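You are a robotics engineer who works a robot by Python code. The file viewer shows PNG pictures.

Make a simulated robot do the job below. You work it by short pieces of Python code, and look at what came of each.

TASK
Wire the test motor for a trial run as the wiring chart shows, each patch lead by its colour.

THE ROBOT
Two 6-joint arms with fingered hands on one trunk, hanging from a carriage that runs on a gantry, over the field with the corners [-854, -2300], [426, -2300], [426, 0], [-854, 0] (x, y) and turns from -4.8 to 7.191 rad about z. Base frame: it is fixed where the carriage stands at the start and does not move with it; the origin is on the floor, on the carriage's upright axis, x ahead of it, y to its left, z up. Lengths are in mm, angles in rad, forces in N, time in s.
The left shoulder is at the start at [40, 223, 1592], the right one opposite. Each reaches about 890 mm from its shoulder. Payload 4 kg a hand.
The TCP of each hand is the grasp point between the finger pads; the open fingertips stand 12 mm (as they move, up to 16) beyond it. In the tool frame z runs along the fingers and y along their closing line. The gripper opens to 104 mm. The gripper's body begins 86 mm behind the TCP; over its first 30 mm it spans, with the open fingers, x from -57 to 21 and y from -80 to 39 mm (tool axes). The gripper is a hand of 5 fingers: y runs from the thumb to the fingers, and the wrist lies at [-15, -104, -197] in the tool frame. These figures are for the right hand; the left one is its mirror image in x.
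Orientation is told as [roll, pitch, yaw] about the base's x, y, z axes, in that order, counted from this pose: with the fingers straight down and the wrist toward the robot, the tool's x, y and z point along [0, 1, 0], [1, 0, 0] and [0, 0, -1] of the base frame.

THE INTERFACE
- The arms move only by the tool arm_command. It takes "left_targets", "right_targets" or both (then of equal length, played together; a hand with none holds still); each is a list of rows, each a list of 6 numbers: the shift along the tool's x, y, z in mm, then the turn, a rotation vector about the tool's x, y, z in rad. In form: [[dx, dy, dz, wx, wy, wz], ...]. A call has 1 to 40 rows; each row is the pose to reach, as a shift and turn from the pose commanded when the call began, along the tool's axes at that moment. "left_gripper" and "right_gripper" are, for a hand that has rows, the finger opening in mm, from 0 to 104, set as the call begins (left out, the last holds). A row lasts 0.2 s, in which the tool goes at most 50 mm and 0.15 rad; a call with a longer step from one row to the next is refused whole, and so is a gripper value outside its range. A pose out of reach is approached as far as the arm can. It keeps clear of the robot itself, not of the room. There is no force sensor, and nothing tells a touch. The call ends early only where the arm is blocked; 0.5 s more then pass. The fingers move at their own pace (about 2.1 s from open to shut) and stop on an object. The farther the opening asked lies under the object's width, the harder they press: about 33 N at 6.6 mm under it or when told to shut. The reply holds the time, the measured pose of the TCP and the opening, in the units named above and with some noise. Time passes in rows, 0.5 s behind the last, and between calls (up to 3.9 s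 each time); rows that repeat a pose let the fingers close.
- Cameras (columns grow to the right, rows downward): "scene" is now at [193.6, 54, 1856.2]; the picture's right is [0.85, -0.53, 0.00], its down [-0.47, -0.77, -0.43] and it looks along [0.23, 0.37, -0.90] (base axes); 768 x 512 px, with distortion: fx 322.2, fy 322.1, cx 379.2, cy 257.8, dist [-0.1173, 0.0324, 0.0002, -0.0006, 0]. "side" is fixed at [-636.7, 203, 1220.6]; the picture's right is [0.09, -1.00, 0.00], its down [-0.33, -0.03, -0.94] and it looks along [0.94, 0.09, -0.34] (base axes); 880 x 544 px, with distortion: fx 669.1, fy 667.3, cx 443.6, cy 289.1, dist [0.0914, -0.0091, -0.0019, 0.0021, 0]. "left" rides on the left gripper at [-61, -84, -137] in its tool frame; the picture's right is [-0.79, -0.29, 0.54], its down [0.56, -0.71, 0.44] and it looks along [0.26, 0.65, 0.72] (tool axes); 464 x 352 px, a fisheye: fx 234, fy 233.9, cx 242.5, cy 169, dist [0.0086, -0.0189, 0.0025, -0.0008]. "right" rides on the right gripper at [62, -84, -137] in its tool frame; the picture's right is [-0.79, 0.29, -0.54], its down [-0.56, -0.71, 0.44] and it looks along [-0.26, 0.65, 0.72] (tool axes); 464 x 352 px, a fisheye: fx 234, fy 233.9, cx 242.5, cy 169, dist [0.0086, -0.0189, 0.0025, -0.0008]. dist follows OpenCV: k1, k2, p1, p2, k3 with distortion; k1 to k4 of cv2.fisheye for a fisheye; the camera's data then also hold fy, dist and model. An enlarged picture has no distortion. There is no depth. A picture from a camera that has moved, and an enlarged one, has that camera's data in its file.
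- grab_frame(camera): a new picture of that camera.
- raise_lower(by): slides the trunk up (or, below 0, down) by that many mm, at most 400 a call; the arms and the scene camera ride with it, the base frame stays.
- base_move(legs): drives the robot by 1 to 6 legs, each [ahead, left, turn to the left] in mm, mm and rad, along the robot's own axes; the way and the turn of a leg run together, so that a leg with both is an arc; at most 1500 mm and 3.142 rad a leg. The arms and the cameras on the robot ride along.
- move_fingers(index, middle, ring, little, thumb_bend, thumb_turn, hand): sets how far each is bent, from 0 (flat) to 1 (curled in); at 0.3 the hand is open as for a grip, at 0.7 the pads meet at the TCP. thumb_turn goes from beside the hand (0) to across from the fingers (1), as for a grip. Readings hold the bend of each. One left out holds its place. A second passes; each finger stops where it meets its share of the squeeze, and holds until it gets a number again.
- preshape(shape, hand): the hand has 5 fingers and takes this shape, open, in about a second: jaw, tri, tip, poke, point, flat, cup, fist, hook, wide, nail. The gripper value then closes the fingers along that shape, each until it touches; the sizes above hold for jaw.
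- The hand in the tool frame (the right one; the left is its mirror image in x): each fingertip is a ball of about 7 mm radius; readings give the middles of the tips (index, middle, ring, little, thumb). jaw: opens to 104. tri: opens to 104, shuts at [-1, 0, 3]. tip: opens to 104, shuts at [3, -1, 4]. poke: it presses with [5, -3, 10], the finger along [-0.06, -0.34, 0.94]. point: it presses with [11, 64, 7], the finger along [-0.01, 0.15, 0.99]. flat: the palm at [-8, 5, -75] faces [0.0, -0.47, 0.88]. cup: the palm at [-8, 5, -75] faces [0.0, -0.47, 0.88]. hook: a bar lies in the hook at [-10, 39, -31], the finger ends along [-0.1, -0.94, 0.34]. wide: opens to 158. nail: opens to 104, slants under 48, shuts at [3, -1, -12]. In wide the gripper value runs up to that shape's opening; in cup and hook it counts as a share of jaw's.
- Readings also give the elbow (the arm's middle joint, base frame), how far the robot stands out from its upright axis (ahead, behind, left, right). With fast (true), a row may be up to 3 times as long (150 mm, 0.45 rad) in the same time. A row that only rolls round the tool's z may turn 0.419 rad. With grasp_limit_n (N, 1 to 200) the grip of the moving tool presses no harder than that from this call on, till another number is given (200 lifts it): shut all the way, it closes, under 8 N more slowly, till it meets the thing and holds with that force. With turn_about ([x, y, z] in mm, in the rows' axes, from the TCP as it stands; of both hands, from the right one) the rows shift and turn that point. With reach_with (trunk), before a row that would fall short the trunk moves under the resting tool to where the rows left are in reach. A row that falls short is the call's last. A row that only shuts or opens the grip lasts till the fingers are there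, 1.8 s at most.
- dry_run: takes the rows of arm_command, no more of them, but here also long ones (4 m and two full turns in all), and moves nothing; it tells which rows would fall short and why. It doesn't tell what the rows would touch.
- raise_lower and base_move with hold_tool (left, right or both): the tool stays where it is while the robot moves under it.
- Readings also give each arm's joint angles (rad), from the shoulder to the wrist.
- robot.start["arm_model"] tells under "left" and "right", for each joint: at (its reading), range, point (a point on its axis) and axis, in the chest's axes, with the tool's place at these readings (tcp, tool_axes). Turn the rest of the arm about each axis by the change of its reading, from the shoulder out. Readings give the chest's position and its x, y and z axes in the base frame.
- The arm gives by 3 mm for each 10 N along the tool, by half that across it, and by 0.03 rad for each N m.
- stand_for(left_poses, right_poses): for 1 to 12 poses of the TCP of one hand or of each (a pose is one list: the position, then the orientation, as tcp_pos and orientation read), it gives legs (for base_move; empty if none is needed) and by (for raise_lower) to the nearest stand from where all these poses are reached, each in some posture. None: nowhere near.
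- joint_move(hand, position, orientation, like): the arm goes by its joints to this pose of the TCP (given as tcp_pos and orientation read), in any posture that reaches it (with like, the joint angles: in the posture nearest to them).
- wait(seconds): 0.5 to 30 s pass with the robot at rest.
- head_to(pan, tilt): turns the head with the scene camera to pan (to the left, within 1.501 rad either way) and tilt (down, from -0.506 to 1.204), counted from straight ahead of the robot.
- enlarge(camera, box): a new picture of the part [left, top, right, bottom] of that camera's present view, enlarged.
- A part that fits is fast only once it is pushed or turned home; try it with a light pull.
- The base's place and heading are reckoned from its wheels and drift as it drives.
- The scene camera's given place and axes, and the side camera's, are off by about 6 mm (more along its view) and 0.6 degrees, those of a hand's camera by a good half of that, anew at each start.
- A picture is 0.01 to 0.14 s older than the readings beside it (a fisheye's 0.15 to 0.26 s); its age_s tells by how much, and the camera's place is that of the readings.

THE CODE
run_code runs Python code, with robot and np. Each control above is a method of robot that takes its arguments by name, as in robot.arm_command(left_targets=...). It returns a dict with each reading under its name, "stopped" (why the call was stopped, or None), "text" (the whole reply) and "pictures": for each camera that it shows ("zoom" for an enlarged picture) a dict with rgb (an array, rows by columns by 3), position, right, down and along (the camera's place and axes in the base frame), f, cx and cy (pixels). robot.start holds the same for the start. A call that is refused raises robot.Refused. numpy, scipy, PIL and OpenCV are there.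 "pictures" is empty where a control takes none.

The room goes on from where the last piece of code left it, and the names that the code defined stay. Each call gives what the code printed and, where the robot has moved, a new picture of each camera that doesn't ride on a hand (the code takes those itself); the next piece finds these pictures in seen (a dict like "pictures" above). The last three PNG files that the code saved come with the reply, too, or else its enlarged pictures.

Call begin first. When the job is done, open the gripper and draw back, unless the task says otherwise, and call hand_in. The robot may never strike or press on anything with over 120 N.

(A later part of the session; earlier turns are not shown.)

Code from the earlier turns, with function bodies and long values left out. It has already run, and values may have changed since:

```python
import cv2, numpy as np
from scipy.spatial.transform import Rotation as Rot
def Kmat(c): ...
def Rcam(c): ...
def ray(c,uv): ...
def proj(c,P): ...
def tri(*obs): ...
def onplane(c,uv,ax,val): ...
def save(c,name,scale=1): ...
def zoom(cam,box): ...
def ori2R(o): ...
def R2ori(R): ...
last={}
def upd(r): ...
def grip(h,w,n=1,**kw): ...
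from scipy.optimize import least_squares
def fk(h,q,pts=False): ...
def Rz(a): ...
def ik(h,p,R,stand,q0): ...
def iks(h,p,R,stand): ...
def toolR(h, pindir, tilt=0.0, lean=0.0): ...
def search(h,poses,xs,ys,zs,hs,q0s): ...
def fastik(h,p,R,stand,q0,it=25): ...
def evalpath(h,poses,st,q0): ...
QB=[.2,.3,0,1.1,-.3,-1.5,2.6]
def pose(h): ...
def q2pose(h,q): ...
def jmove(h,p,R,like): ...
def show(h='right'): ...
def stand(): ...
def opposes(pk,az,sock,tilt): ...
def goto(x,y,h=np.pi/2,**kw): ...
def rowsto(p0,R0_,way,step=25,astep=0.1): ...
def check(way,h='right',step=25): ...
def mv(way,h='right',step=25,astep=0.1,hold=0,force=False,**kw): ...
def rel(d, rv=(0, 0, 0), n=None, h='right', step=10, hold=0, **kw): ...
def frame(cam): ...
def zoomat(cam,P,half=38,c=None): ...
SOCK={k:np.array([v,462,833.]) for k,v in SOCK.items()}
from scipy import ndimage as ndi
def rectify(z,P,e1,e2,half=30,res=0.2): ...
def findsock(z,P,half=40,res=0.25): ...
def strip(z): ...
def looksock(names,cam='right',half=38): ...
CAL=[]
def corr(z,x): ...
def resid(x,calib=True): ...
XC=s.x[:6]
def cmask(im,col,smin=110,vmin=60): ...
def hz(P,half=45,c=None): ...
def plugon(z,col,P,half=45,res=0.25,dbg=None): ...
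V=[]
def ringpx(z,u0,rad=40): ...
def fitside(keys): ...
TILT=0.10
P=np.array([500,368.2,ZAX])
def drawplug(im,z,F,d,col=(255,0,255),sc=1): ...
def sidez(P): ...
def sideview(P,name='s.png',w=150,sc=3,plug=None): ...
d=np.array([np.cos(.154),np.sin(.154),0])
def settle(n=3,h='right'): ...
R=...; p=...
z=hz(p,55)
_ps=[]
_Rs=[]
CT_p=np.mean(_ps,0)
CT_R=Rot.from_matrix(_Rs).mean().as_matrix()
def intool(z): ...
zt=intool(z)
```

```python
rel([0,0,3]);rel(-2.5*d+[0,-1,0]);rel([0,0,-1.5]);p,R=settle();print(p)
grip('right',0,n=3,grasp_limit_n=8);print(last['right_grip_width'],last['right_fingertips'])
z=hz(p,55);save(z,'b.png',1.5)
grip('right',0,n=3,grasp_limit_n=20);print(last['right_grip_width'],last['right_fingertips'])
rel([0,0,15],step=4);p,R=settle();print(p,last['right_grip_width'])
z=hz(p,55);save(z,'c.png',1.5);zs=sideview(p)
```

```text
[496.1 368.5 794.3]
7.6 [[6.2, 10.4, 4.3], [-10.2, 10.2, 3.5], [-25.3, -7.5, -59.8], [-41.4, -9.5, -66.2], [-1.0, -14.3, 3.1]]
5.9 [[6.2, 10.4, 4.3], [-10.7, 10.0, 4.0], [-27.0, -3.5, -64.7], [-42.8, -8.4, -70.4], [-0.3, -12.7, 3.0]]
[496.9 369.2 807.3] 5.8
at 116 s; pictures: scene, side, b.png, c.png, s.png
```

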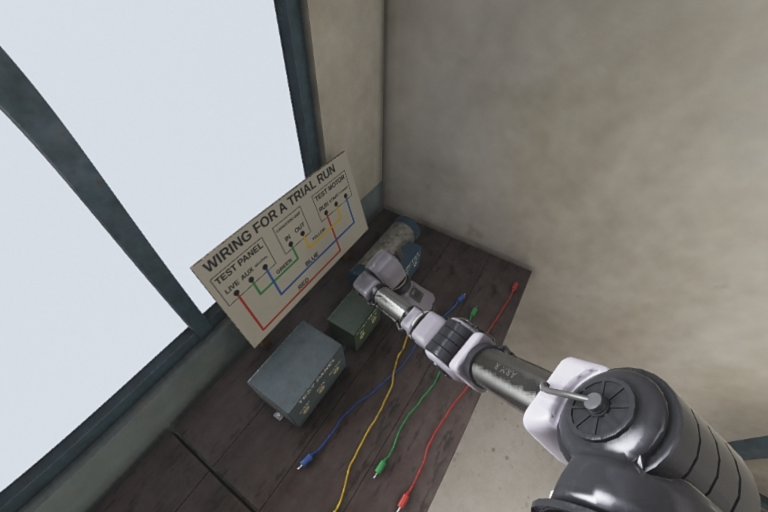

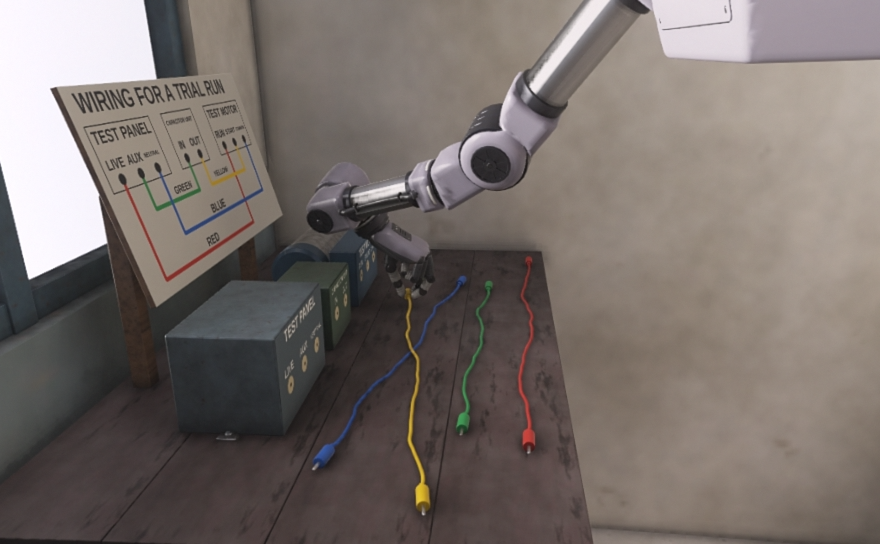

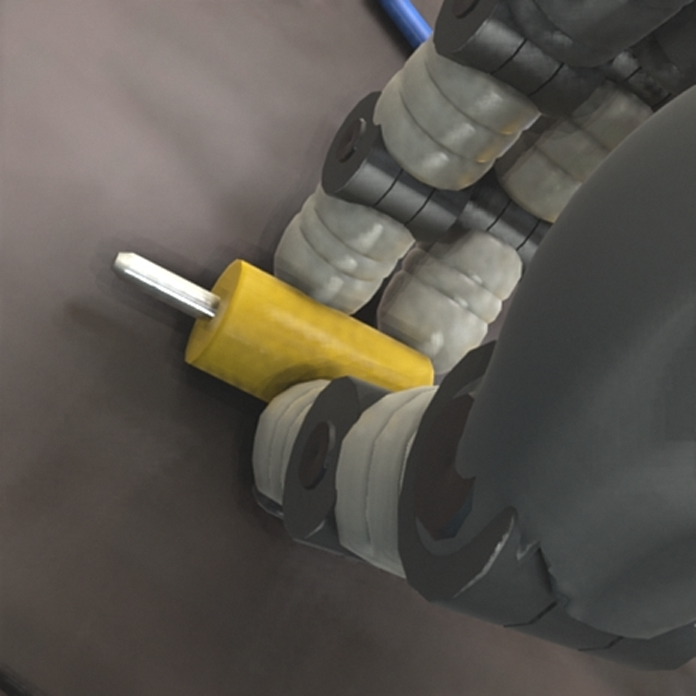

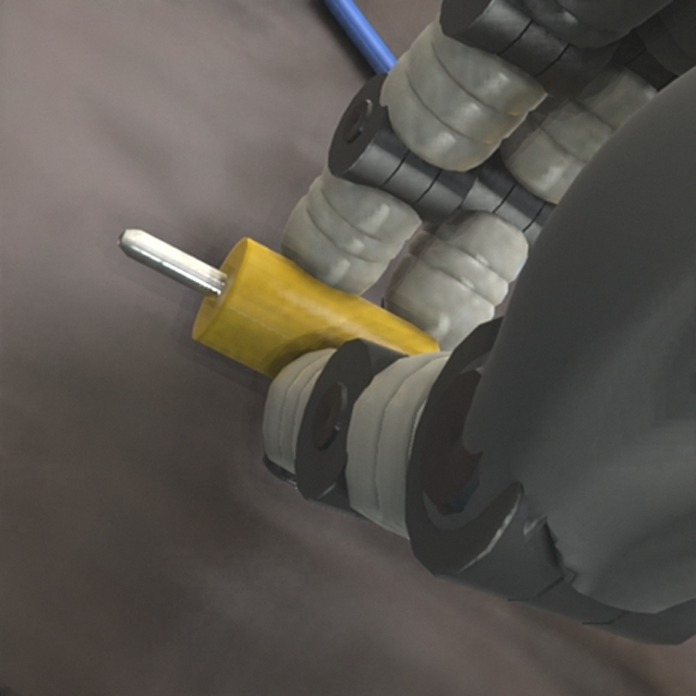

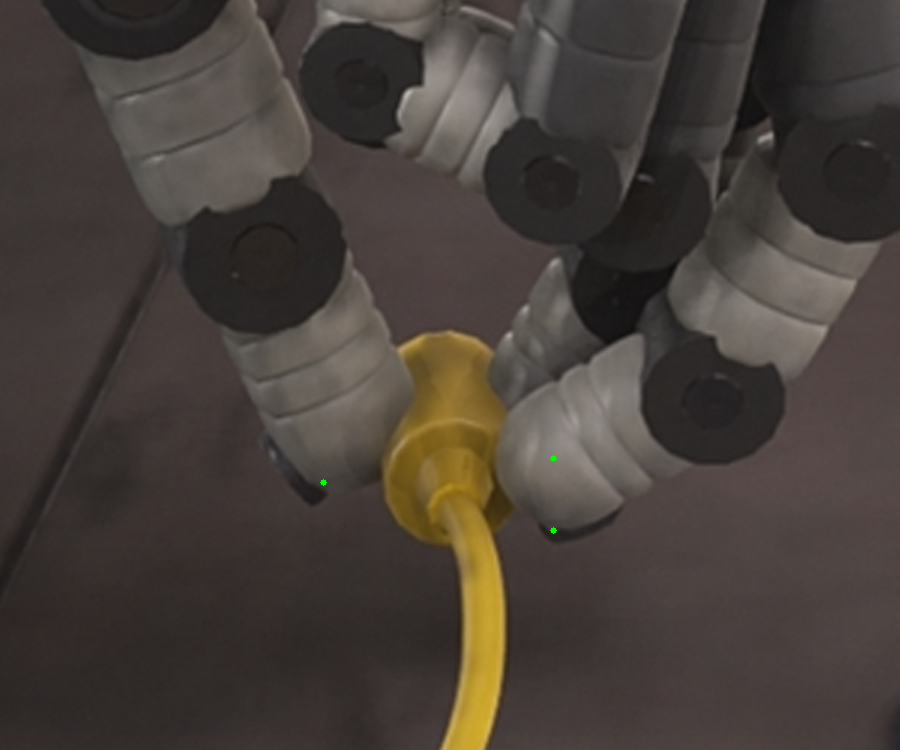

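```python
way=[([505,365,830],toolR('right',0.3,TILT)),([545,370,840],toolR('right',1.0,TILT)),([575.5,380,839],toolR('right',np.pi/2,TILT))]
print(check(way));mv(way,step=12,astep=.07,hold=1)
for i in range(5):
    upd(robot.wait(seconds=.5));c=frame('right');p,R=pose('right');Rt=Rcam(c)@CT_R.T
    print(p,R2ori(R),c['position']-Rt@CT_p,R2ori(Rt))
z=hz(p+[0,20,0],55);save(z,'c.png',1.5);zs=sideview(p+[0,30,0]);save(c,'r.png',2)
```

```text
(np.float64(0.11869466976064502), array([ 0.39 ,  0.447,  0.   ,  0.943, -0.005, -1.888,  2.578]))
[575.1 378.1 840.1] [ 0.106  0.003 -0.004] [575.463 379.265 840.089] [ 0.106  0.001 -0.005]
[575.1 378.1 840.1] [ 0.106  0.003 -0.004] [575.446 379.369 840.072] [ 0.106  0.001 -0.005]
[575.1 378.1 840. ] [ 0.106  0.003 -0.004] [575.443 379.369 840.076] [ 0.106  0.001 -0.005]
[575.1 378.1 840. ] [ 0.106  0.003 -0.004] [575.446 379.369 840.072] [ 0.106  0.001 -0.005]
[575.1 378.1 840.1] [ 0.106  0.003 -0.004] [575.446 379.369 840.072] [ 0.106  0.001 -0.005]
at 125 s; pictures: scene, side, c.png, s.png, r.png
```

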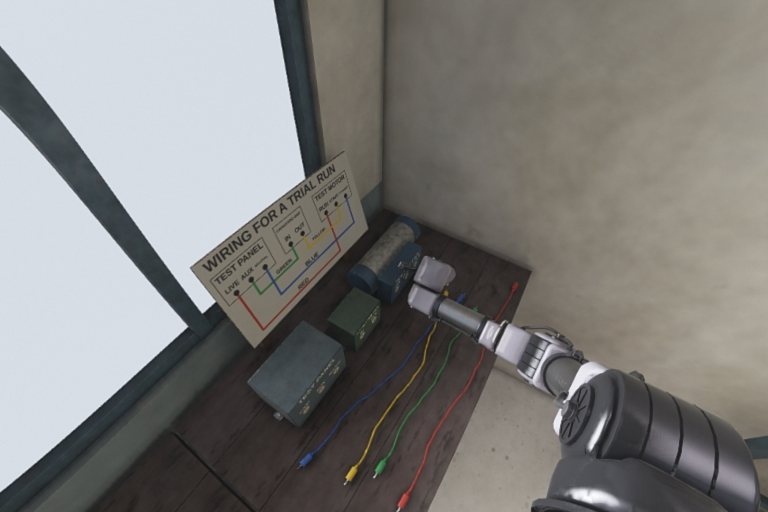

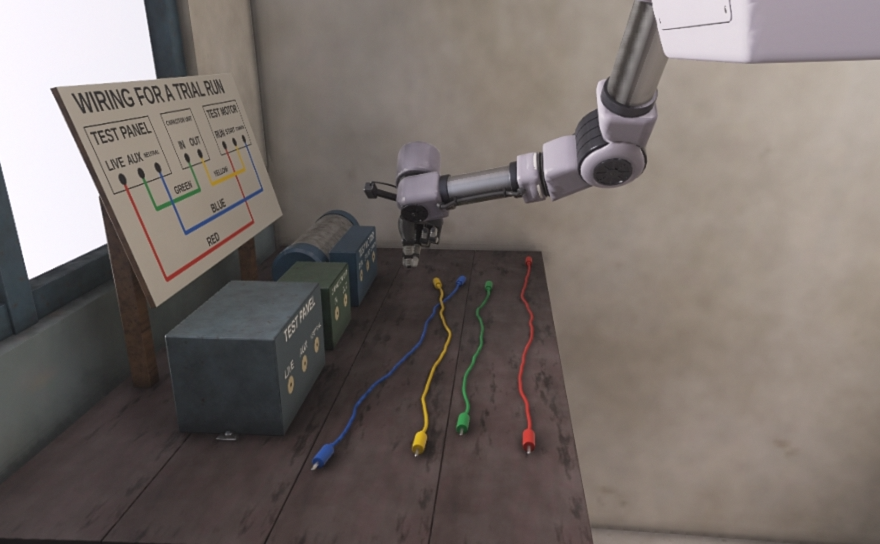

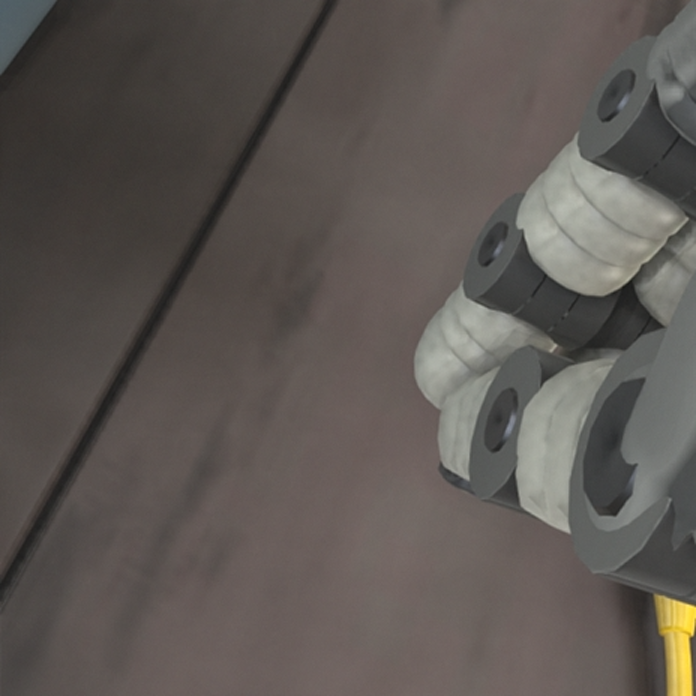

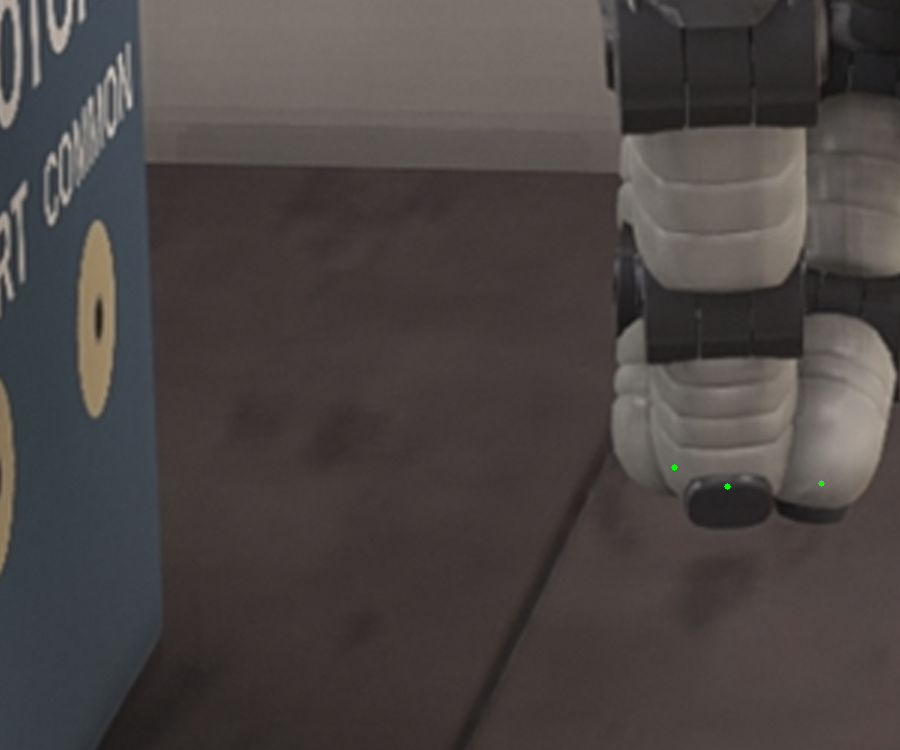

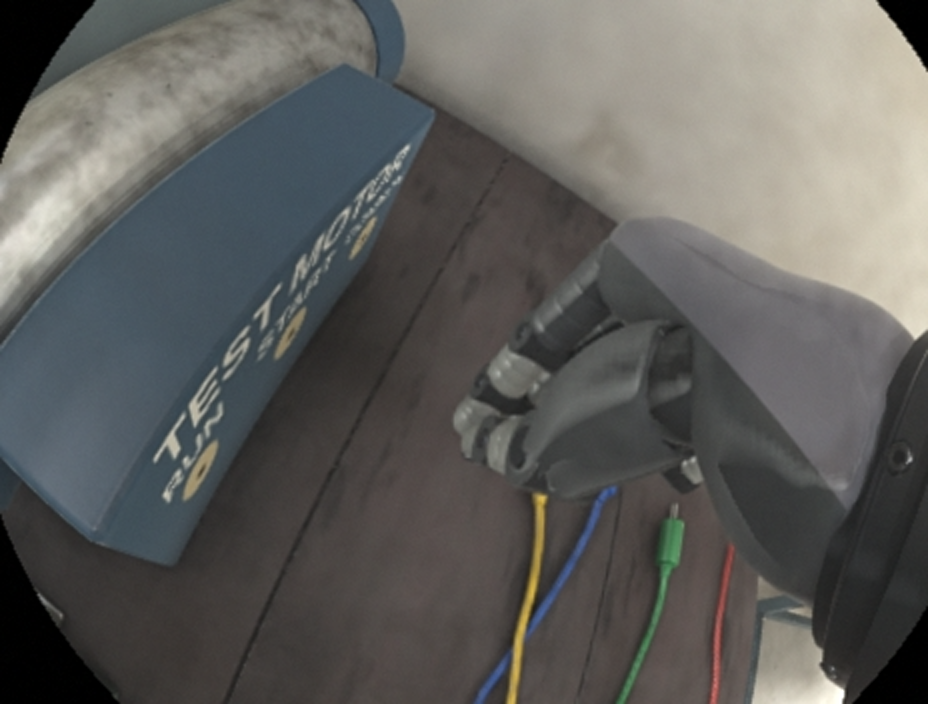

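```python
print(last['right_grip_width'],last['right_fingertips'])
def cpose():
    c=frame('right');Rt=Rcam(c)@CT_R.T;return c['position']-Rt@CT_p,Rt
grip('right',34)
mv([([560,270,880],toolR('right',1.45,TILT))],hold=2);upd(robot.wait(seconds=.5));show()
ZAX=790.0
P=np.array([595,320,ZAX]);z=hz(P,70);dbg=[];o=plugon(z,'yellow',P,dbg=dbg);print(o)
o2=plugon(z,'blue',np.array([615,278,ZAX]),dbg=dbg);print(o2)
save(np.hstack(dbg),'a.png',1.5);save(z,'b.png',1.5)
```

```text
0.1 [[6.3, 4.2, 3.3], [-9.9, 0.3, 1.7], [-27.4, -4.4, -65.2], [-42.5, -6.3, -70.3], [-0.3, -2.4, 2.5]]
right [561.8, 271.1, 880.5] [0.096, -0.003, -0.119] w 32.9 q [-0.625, 1.063, 0.0, 1.81, 0.276, -1.309, 2.206] st [ -78.6     -3.5   1358.6      1.565] t 130.5
(array([607.927, 327.646, 790.   ]), np.float64(0.2530727415391778), np.float64(15.281697711794862), np.float64(37.20689581024931))
(array([624.769, 282.204, 790.   ]), np.float64(-0.1745329251994329), np.float64(13.659476647619499), np.float64(37.07419613978061))
at 130 s; pictures: scene, side, a.png, b.png
```

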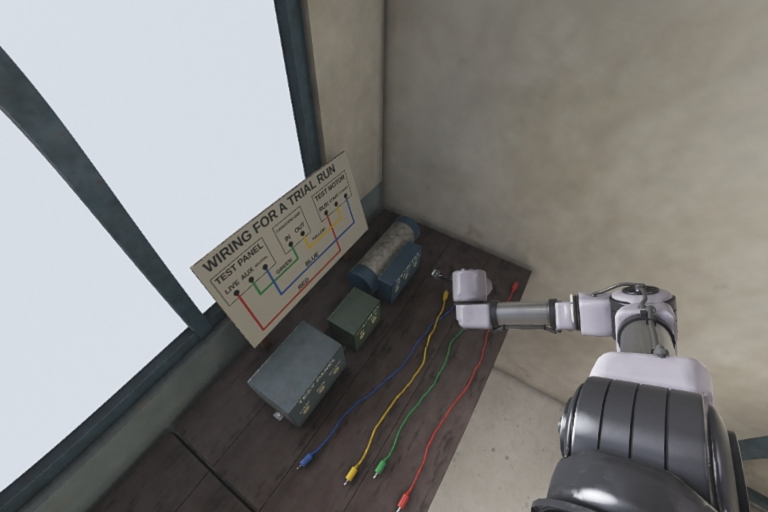

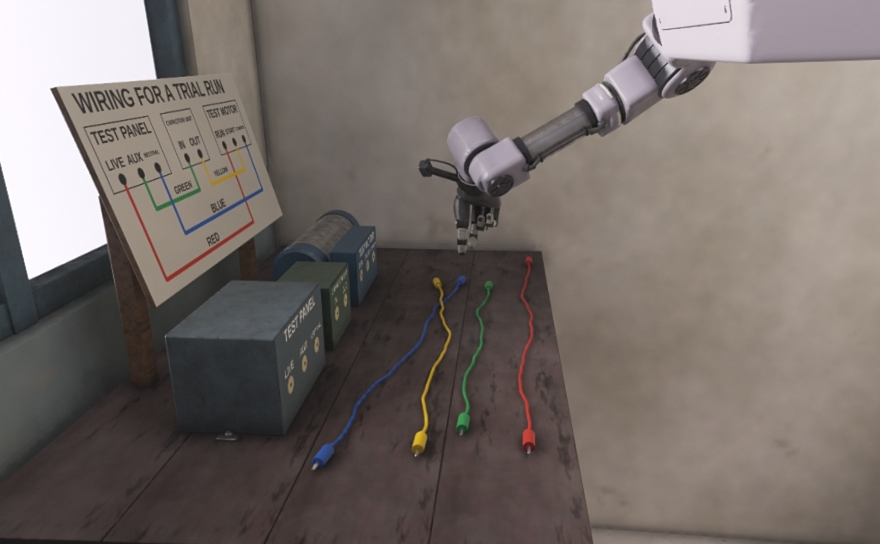

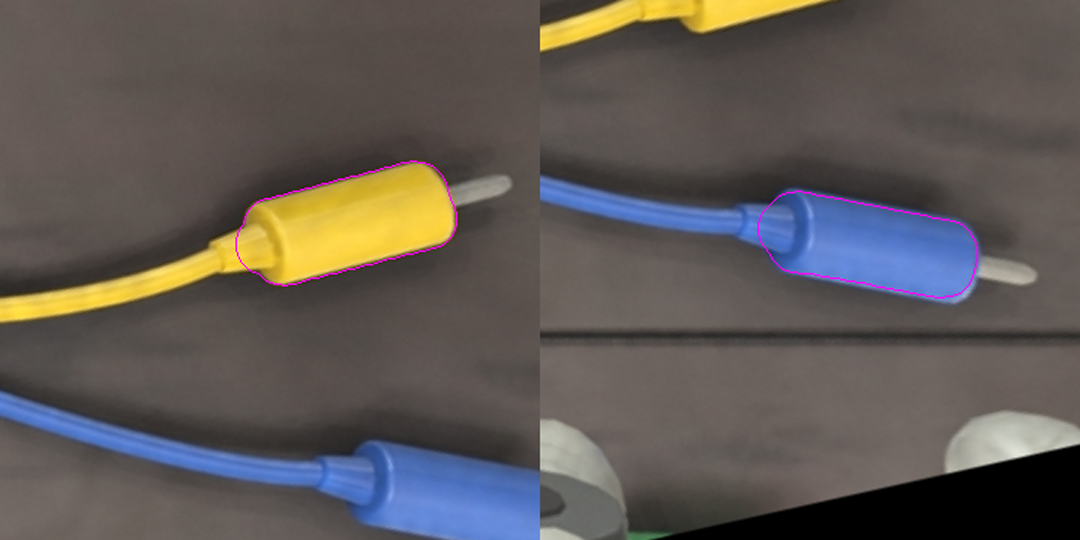

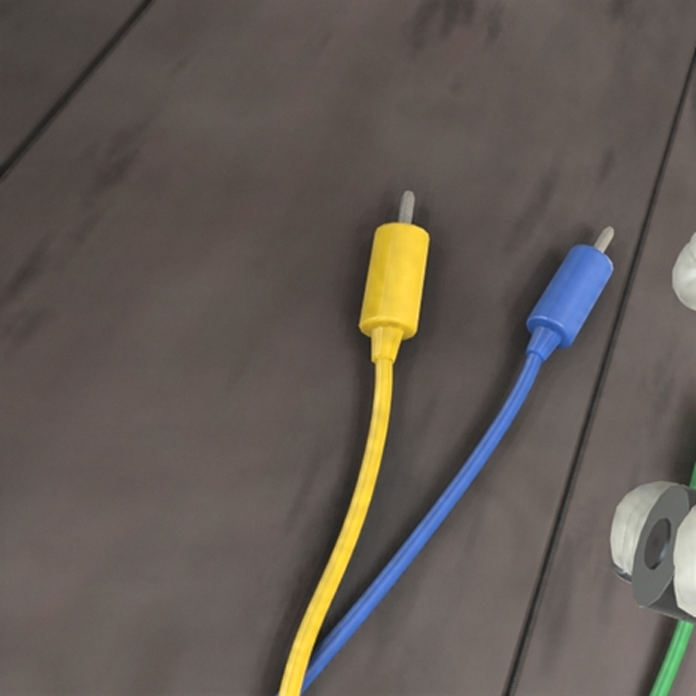

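```python
def pickR(az,tilt=TILT,lean=0.06): return toolR('right',az,tilt,lean)
R=pickR(0);print('tip heights',[round(float((R@t)[2]),1) for t in ([7,12,4.2],[-10,12,4.0],[0,-13,3.1])])
R=pickR(0,lean=-.06);print('tip heights',[round(float((R@t)[2]),1) for t in ([7,12,4.2],[-10,12,4.0],[0,-13,3.1])])
for l in(.06,-.06):
    way=[([590,310,850],toolR('right',0.9,TILT)),([607,327,820],pickR(0.25,lean=l)),([607,327,793],pickR(0.25,lean=l))];print(check(way))
    for dx in (40,80,120):
        print(dx,evalpath('right',way,stand()+[dx,0,0,0],QB))
```

```text
tip heights [-4.2, -5.7, -2.3]
tip heights [-2.8, -4.2, -3.9]
(-9, array([ 0.645,  0.566,  0.   ,  0.261,  0.007, -1.401,  2.456]))
40 (np.float64(0.24015645041176636), [array([-0.06 ,  0.646,  0.   ,  1.451,  0.072, -1.715,  2.2  ]), array([ 0.326,  0.582,  0.   ,  0.902,  0.164, -1.767,  2.572]), array([ 0.388,  0.545,  0.   ,  0.733,  0.112, -1.652,  2.557])])
80 (np.float64(0.1393797901277647), [array([-0.08 ,  0.573,  0.   ,  1.545,  0.004, -1.791,  2.22 ]), array([ 0.238,  0.543,  0.   ,  1.089,  0.177, -1.868,  2.653]), array([ 0.278,  0.508,  0.   ,  0.955,  0.132, -1.771,  2.639])])
120 (np.float64(0.059716475664388424), [array([-0.087,  0.483,  0.   ,  1.616, -0.086, -1.857,  2.219]), array([ 0.182,  0.49 ,  0.   ,  1.226,  0.161, -1.947,  2.718]), array([ 0.211,  0.458,  0.   ,  1.108,  0.121, -1.857,  2.705])])
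(-9, array([ 0.703,  0.55 ,  0.   ,  0.227, -0.107, -1.504,  2.455]))
40 (np.float64(0.18488510628186383), [array([-0.06 ,  0.646,  0.   ,  1.451,  0.072, -1.715,  2.2  ]), array([ 0.463,  0.526,  0.   ,  0.672, -0.005, -1.752,  2.528]), array([ 0.587,  0.493,  0.   ,  0.385, -0.073, -1.572,  2.533])])
80 (np.float64(0.12301092921930534), [array([-0.08 ,  0.573,  0.   ,  1.545,  0.004, -1.791,  2.22 ]), array([ 0.349,  0.488,  0.   ,  0.906,  0.024, -1.884,  2.597]), array([ 0.404,  0.458,  0.   ,  0.741, -0.015, -1.768,  2.599])])
120 (np.float64(0.029620441948545295), [array([-0.087,  0.483,  0.   ,  1.616, -0.086, -1.857,  2.219]), array([ 0.281,  0.437,  0.   ,  1.061,  0.019, -1.978,  2.657]), array([ 0.318,  0.409,  0.   ,  0.927, -0.011, -1.877,  2.659])])
at 130 s; pictures: none, as the robot has not moved
```

```python
def fitshift(obs):
    def f(x):
        r=[]
        for k,z,u,*_ in obs:
            o,d=ray(corr(z,XC),u);r+=list(np.cross(SOCK[k]+x-o,d))
        return np.array(r)
    s=least_squares(f,np.zeros(3));return s.x,np.linalg.norm(s.fun.reshape(-1,3),axis=1)
st=stand();goto(st[0]+55,st[1]);show()
obs=looksock(['RUN','START','COM','OUT'],half=38);print([o[0] for o in obs],fitshift(obs))
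mv([([580,290,870],toolR('right',1.3,TILT))],hold=2);upd(robot.wait(seconds=.5))
obs2=looksock(['RUN','START','COM','OUT'],half=38);print([o[0] for o in obs2],fitshift(obs2))
P=np.array([608,327,ZAX]);z=hz(P,45);dbg=[];o=plugon(z,'yellow',P,dbg=dbg);print(o);save(dbg[0],'a.png',1.5)
```

```text
right [615.0, 272.1, 880.6] [0.097, -0.006, -0.119] w 32.9 q [-0.618, 1.054, 0.0, 1.81, 0.267, -1.316, 2.201] st [ -23.1     -3.6   1357.5      1.566] t 131.7
['START', 'COM'] (array([3.539, 0.643, 0.735]), array([0.092, 0.092]))
['START', 'COM'] (array([ 1.74 ,  0.448, -1.058]), array([0.017, 0.017]))
(array([606.663, 327.24 , 790.   ]), np.float64(0.2530727415391778), np.float64(14.914470799673097), np.float64(35.02022052543862))
at 133 s; pictures: scene, side, a.png
```

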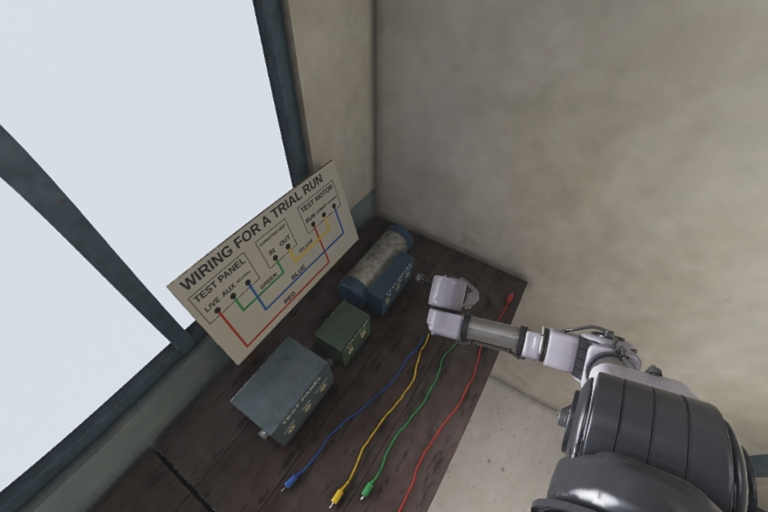

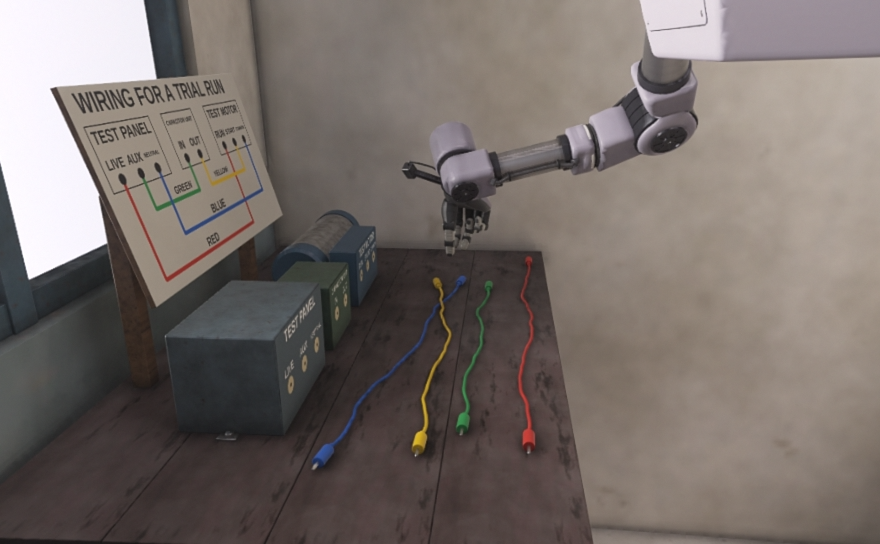

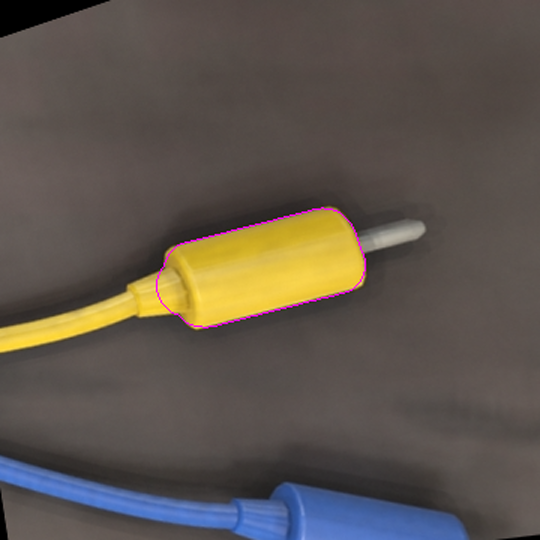

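```python
LEN=30.;RAD=7.3
def dvec(az,el): return np.array([np.cos(az)*np.cos(el),np.sin(az)*np.cos(el),np.sin(el)])
def basis(d):
    e1=np.cross(d,[0.1,0.2,1]);e1/=np.linalg.norm(e1);return e1,np.cross(d,e1)
_t=np.linspace(0,2*np.pi,48,endpoint=False)[:,None]
def hull(z,F,d,L=None,r=None):
    L=L or LEN;r=r or RAD;e1,e2=basis(d);c=r*(np.cos(_t)*e1+np.sin(_t)*e2)
    u=proj(z,np.r_[F+c,F-L*d+c*.95,F-(L-.8)*d+c]);return u[cv2.convexHull(u.astype(np.float32),returnPoints=False).ravel()]
def sdist(H,pts):
    e=np.roll(H,-1,0)-H;l=np.linalg.norm(e,axis=1);k=l>1e-6;n=np.c_[e[k,1],-e[k,0]]/l[k,None]
    if ((H.mean(0)-H[k])*n).sum(1).mean()>0:n=-n
    return (pts@n.T-(H[k]*n).sum(1)).max(1)
def colorness(im,col):
    f=im.astype(float);r,g,b=f[...,0],f[...,1],f[...,2]
    v={'yellow':np.minimum(r,g*1.2)-b,'green':g-np.maximum(r,b*.9),'blue':b-r,'red':r-np.maximum(g,b)}[col];return v
def contourpts(z,col,u0,rad):
    im=z['rgb'];v=cv2.GaussianBlur(colorness(im,col),(0,0),.7);m=cmask(im,col,100,45)
    Y,X=np.mgrid[:im.shape[0],:im.shape[1]];near=np.hypot(X-u0[0],Y-u0[1])<rad
    ref=cv2.dilate((v*m).astype(np.float32),np.ones((7,7)));m=(v>0.5*ref+3)&ndi.binary_dilation(m,iterations=2)
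    m=ndi.binary_opening(m)
    up=cv2.resize(cv2.GaussianBlur(m.astype(np.float32),(0,0),.8),None,fx=2,fy=2,interpolation=cv2.INTER_LINEAR)>.5
    cs=cv2.findContours(up.astype(np.uint8),cv2.RETR_EXTERNAL,cv2.CHAIN_APPROX_NONE)[0];cs=[c[:,0] for c in cs if len(c)>80]
    p=(np.concatenate(cs)[::2]+.5)/2-.5
    return p[np.hypot(*(p-u0).T)<rad]
def pxmm(z,P): return z['f']/((np.array(P)-z['position'])@z['along'])
def fitflat(z,col,C,az,free=False):
    # plug lying on the bench: centre C (z fixed), azimuth
    k=pxmm(z,C);pts=contourpts(z,col,proj(z,C),26*k)
    def f(x):
        d=dvec(x[2],0);L,r=(x[3],x[4]) if free else (LEN,RAD);return sdist(hull(z,np.r_[x[:2],C[2]]+L/2*d,d,L,r),pts)/k
    x=np.r_[C[:2],az,[LEN,RAD] if free else []]
    for sc in (2,.7,.2): x=least_squares(f,x,loss='cauchy' if sc>.5 else 'arctan',f_scale=sc,x_scale=np.r_[1,1,.05,[1,1] if free else []],diff_step=None).x
    return x,float((np.abs(f(x))<.3).mean())
for v in V: print(fitflat(v[0],'yellow',np.array([500.5,368.5,790]),.15,True))
print(fitflat(z,'yellow',np.array([607,327,790]),.25,True))
```

```text
(array([497.642, 368.767,   0.156,  34.606,   6.863]), 0.6889460154241646)
(array([497.498, 367.148,   0.15 ,  32.264,   6.857]), 0.7601809954751131)
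(array([497.817, 367.693,   0.155,  34.319,   6.861]), 0.7338129496402878)
(array([603.319, 326.508,   0.251,  34.316,   6.902]), 0.7232558139534884)
at 133 s; pictures: none, as the robot has not moved
```

```python
RAD=6.9
def norelief(z,pts,F,d,k):
    a,b=proj(z,[F,F-LEN*d]);e=(b-a)/np.linalg.norm(b-a);s=(pts-a)@e;l=np.abs((pts-a)@[-e[1],e[0]])
    return pts[~((s>np.linalg.norm(b-a)*.6)&(l<4.6*k))&(s<np.linalg.norm(b-a)+7*k)]
def fitflat(z,col,C,az,free=False):
    k=pxmm(z,C);pts0=contourpts(z,col,proj(z,C),26*k)
    def f(x):
        d=dvec(x[2],0);L,r=(x[3],x[4]) if free else (LEN,RAD);return sdist(hull(z,np.r_[x[:2],C[2]]+L/2*d,d,L,r),pts)/k
    x=np.r_[C[:2],az,[LEN,RAD] if free else []]
    for sc in (2,.7,.25):
        d=dvec(x[2],0);pts=norelief(z,pts0,np.r_[x[:2],C[2]]+LEN/2*d,d,k)
        x=least_squares(f,x,loss='cauchy' if sc>.5 else 'arctan',f_scale=sc,x_scale=np.r_[1,1,.05,[1,1] if free else []]).x
    return x,round(float((np.abs(f(x))<.3).mean()),2)
for v in V: print(fitflat(v[0],'yellow',np.array([500.5,368.5,790]),.15,True))
print(fitflat(z,'yellow',np.array([607,327,790]),.25,True))
```

```text
(array([501.03 , 369.304,   0.155,  27.736,   6.868]), 1.0)
(array([499.858, 367.506,   0.15 ,  27.489,   6.859]), 1.0)
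(array([501.11 , 368.21 ,   0.155,  27.644,   6.867]), 1.0)
(array([606.598, 327.348,   0.251,  27.545,   6.905]), 1.0)
at 133 s; pictures: none, as the robot has not moved
```

```python
LEN=27.7
def tozoom(half=42,pt=(10,0,2)):
    c=frame('right');Rt=Rcam(c)@CT_R.T;p=c['position']-Rt@CT_p
    o=dict(c);o['position']=CT_p;o['right'],o['down'],o['along']=CT_R.T;u=proj(o,pt)
    z=zoom('right',[u[0]-half,u[1]-half,u[0]+half,u[1]+half]);return corr(z,XC),intool(z),p,Rt
def alignpick(col,C,az,ztarget,lean=-.06,back=0.6,daz=0.0,step=6):
    z,zt,p,R=tozoom(55,(5,0,12));x,q=fitflat(z,col,C,az);C=np.r_[x[:2],ZAX];az=x[2]
    T=C-back*dvec(az,0);T[2]=ztarget;Rd=pickR(az+daz,lean=lean)
    rel(T-p,Rot.from_matrix(Rd@R.T).as_rotvec(),step=step);upd(robot.wait(seconds=.5))
    print('plug',x,q,'move',T-p);return C,az
C=np.array([606.6,327.3,ZAX]);az=.251
mv([([595,315,850],toolR('right',0.8,TILT)),([606,327,808],pickR(az,lean=-.06))],hold=1);upd(robot.wait(seconds=.5));show()
grip('right',28)
C,az=alignpick('yellow',C,az,801)
C,az=alignpick('yellow',C,az,794.5)
z,zt,p,R=tozoom(50);print(p,pose('right')[0],fitflat(z,'yellow',C,az));save(z,'b.png',1.5);zs=sideview(C)
```

```text
right [604.0, 326.1, 807.5] [0.097, -0.057, -1.324] w 32.9 q [0.433, 0.501, 0.0, 0.709, 0.002, -1.763, 2.559] st [ -23.3     -3.6   1357.5      1.566] t 137.4
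plug [604.523 326.712   0.247] 0.76 move [-0.547  0.777 -6.014]
plug [605.213 327.345   0.244] 0.76 move [-0.61   1.629 -5.782]
[603.534 328.487 795.819] [603.1 328.4 795.7] (array([604.838, 327.002,   0.248]), 0.72)
at 141 s; pictures: scene, side, b.png, s.png
```

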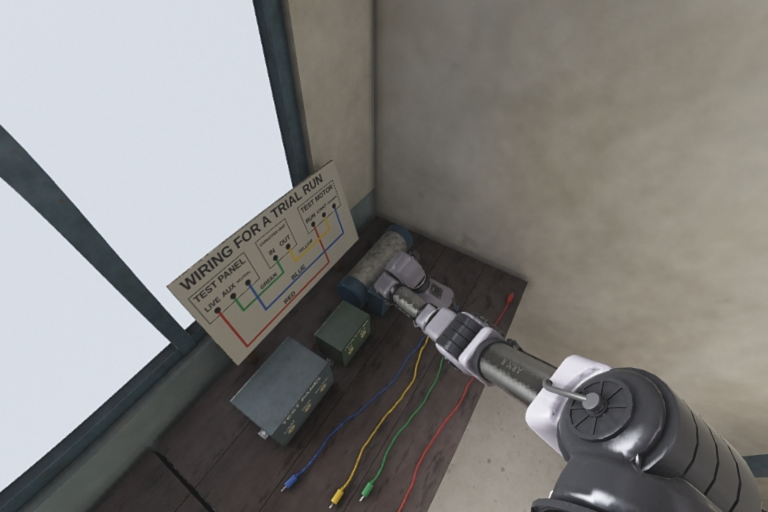

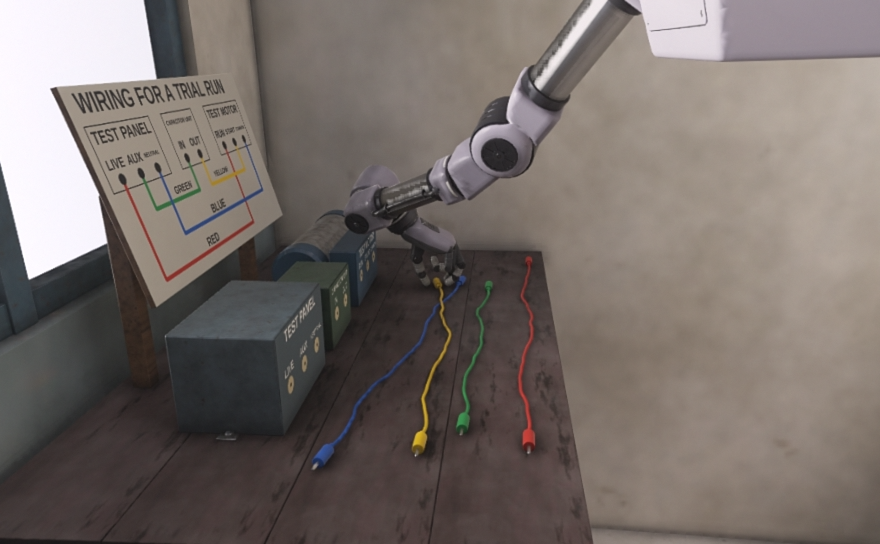

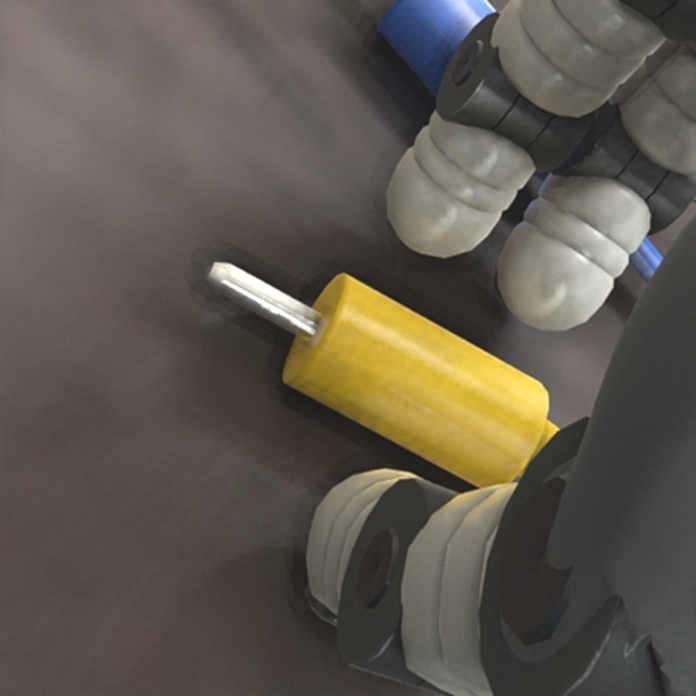

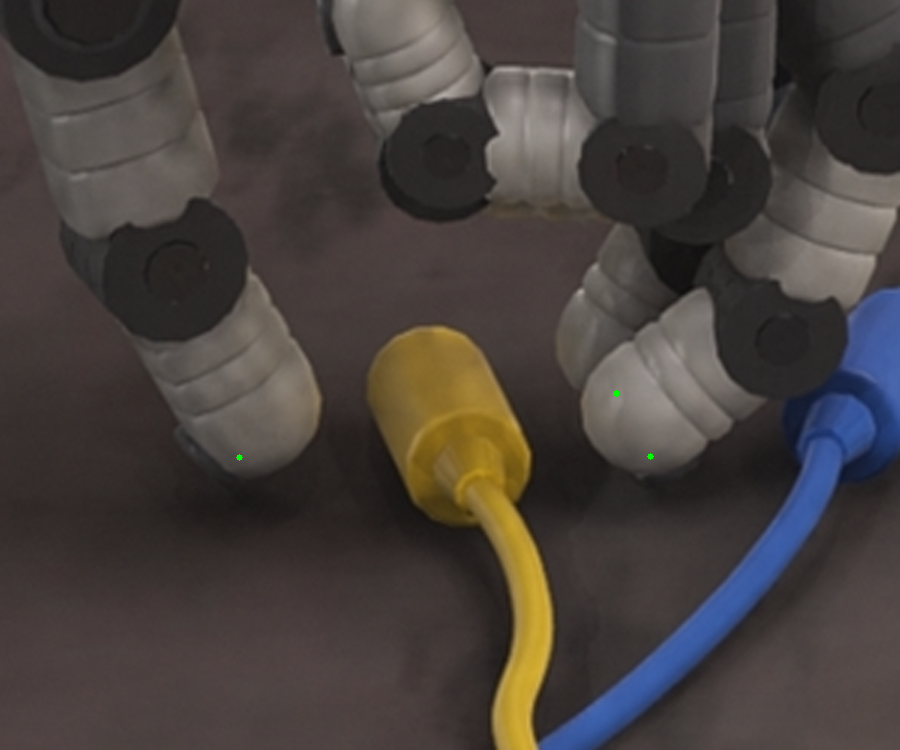

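```python
rel([0.3,-1,-3.8]);upd(robot.wait(seconds=.5))
z,zt,p,R=tozoom(50);print(p,pose('right')[0],fitflat(z,'yellow',C,az));zs=sideview(C,'s1.png')
grip('right',0,n=3,grasp_limit_n=5);print(last['right_grip_width'],last['right_fingertips'])
z,zt,p,R=tozoom(50);print(p);save(z,'b.png',1.5);zs=sideview(C)
```

```text
[605.282 328.458 792.956] [605.  327.8 794.5] (array([605.852, 327.499,   0.247]), 0.75)
8.8 [[7.3, 11.6, 3.9], [-9.9, 12.4, 3.4], [-25.3, -6.9, -60.4], [-42.0, -8.5, -66.1], [0.1, -13.5, 3.2]]
[605.236 328.639 792.832]
at 143 s; pictures: scene, side, s1.png, b.png, s.png
```

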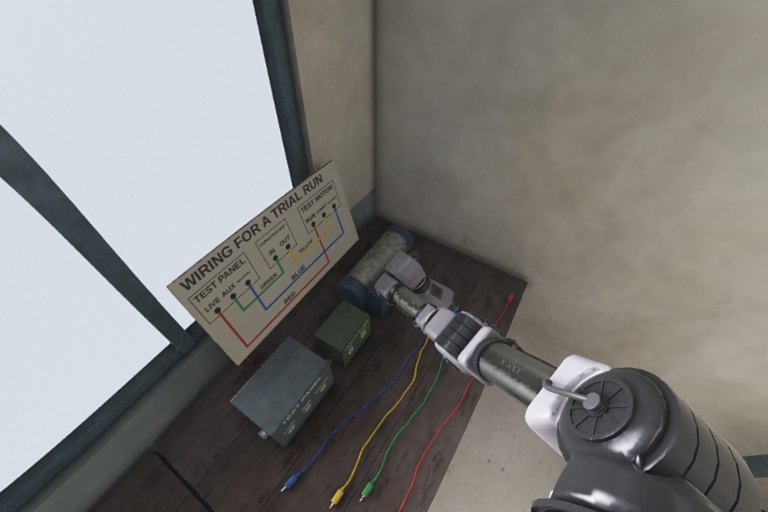

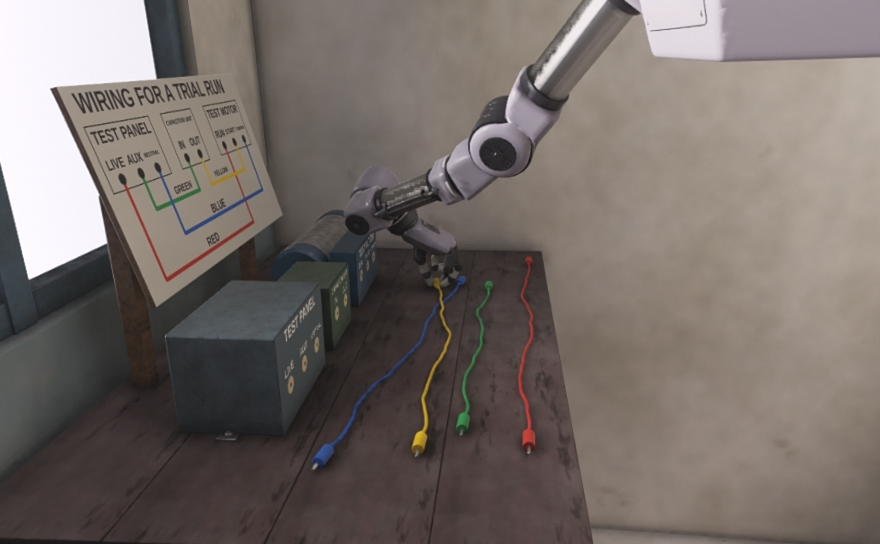

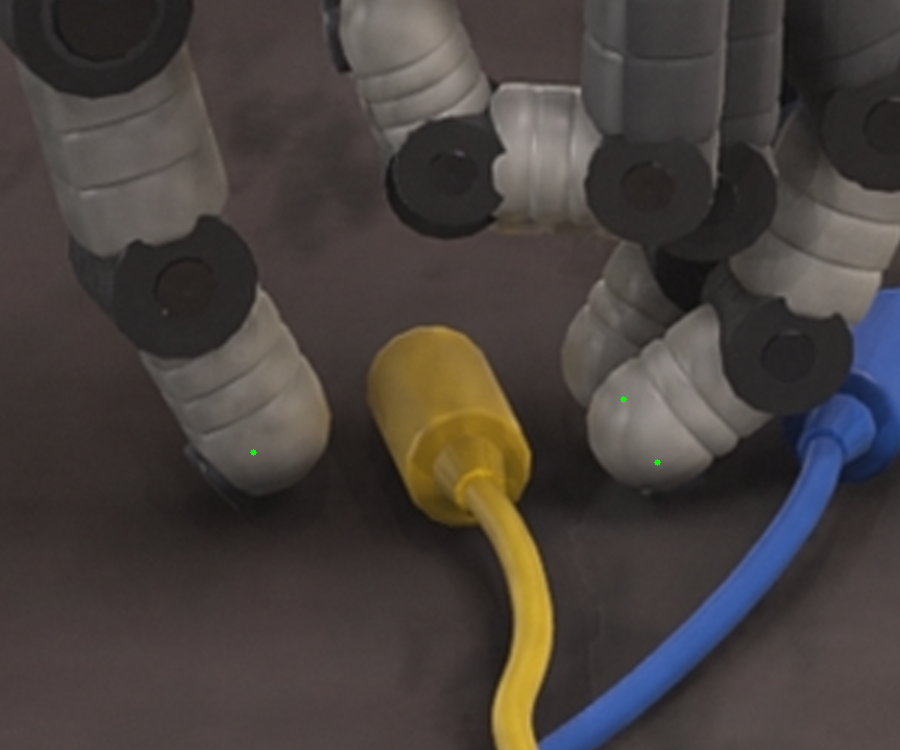

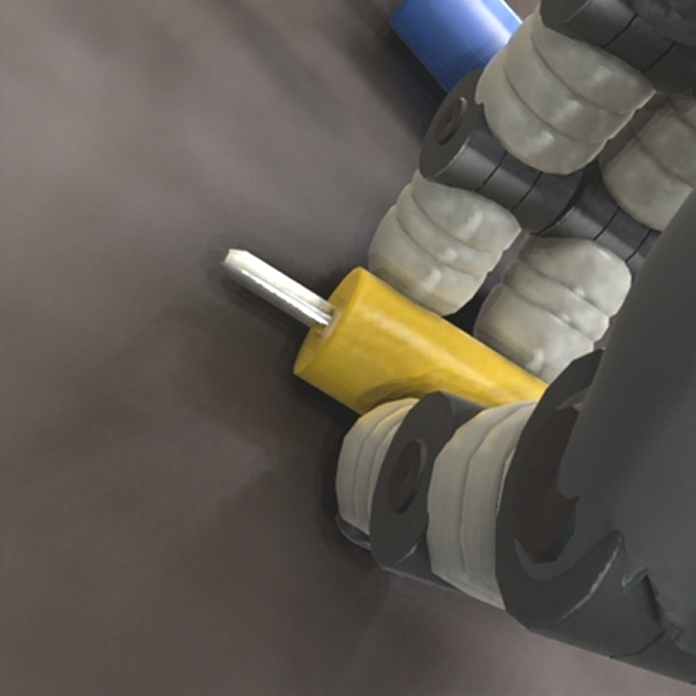

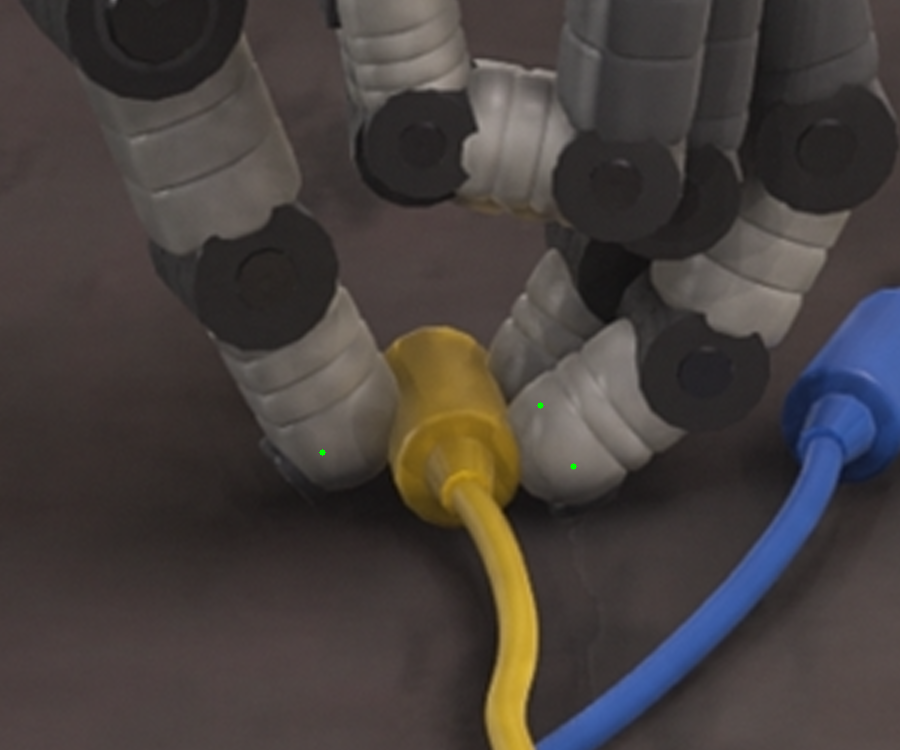

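```python
seq=[]
def snap(lbl=''):
    z,zt,p,R=tozoom(30,(14,0,2));im=z['rgb'].copy();cv2.putText(im,f"{lbl} t={last['t']} w={last['right_grip_width']}",(5,20),0,.6,(255,255,255),1)
    for g in range(0,464,58): cv2.line(im,(g,30),(g,463),(0,255,255),1);cv2.line(im,(0,g),(463,g),(0,255,255),1)
    seq.append(cv2.addWeighted(im,.5,z['rgb'],.5,0));return zt
snap('closed');rel([0,0,8],step=3);snap('lift')
for i in range(2): upd(robot.wait(seconds=4));zt=snap('wait')
save(np.vstack([np.hstack(seq[:2]),np.hstack(seq[2:4])]),'a.png');zs=sideview(C)
```

```text
at 153 s; pictures: scene, side, a.png, s.png
```

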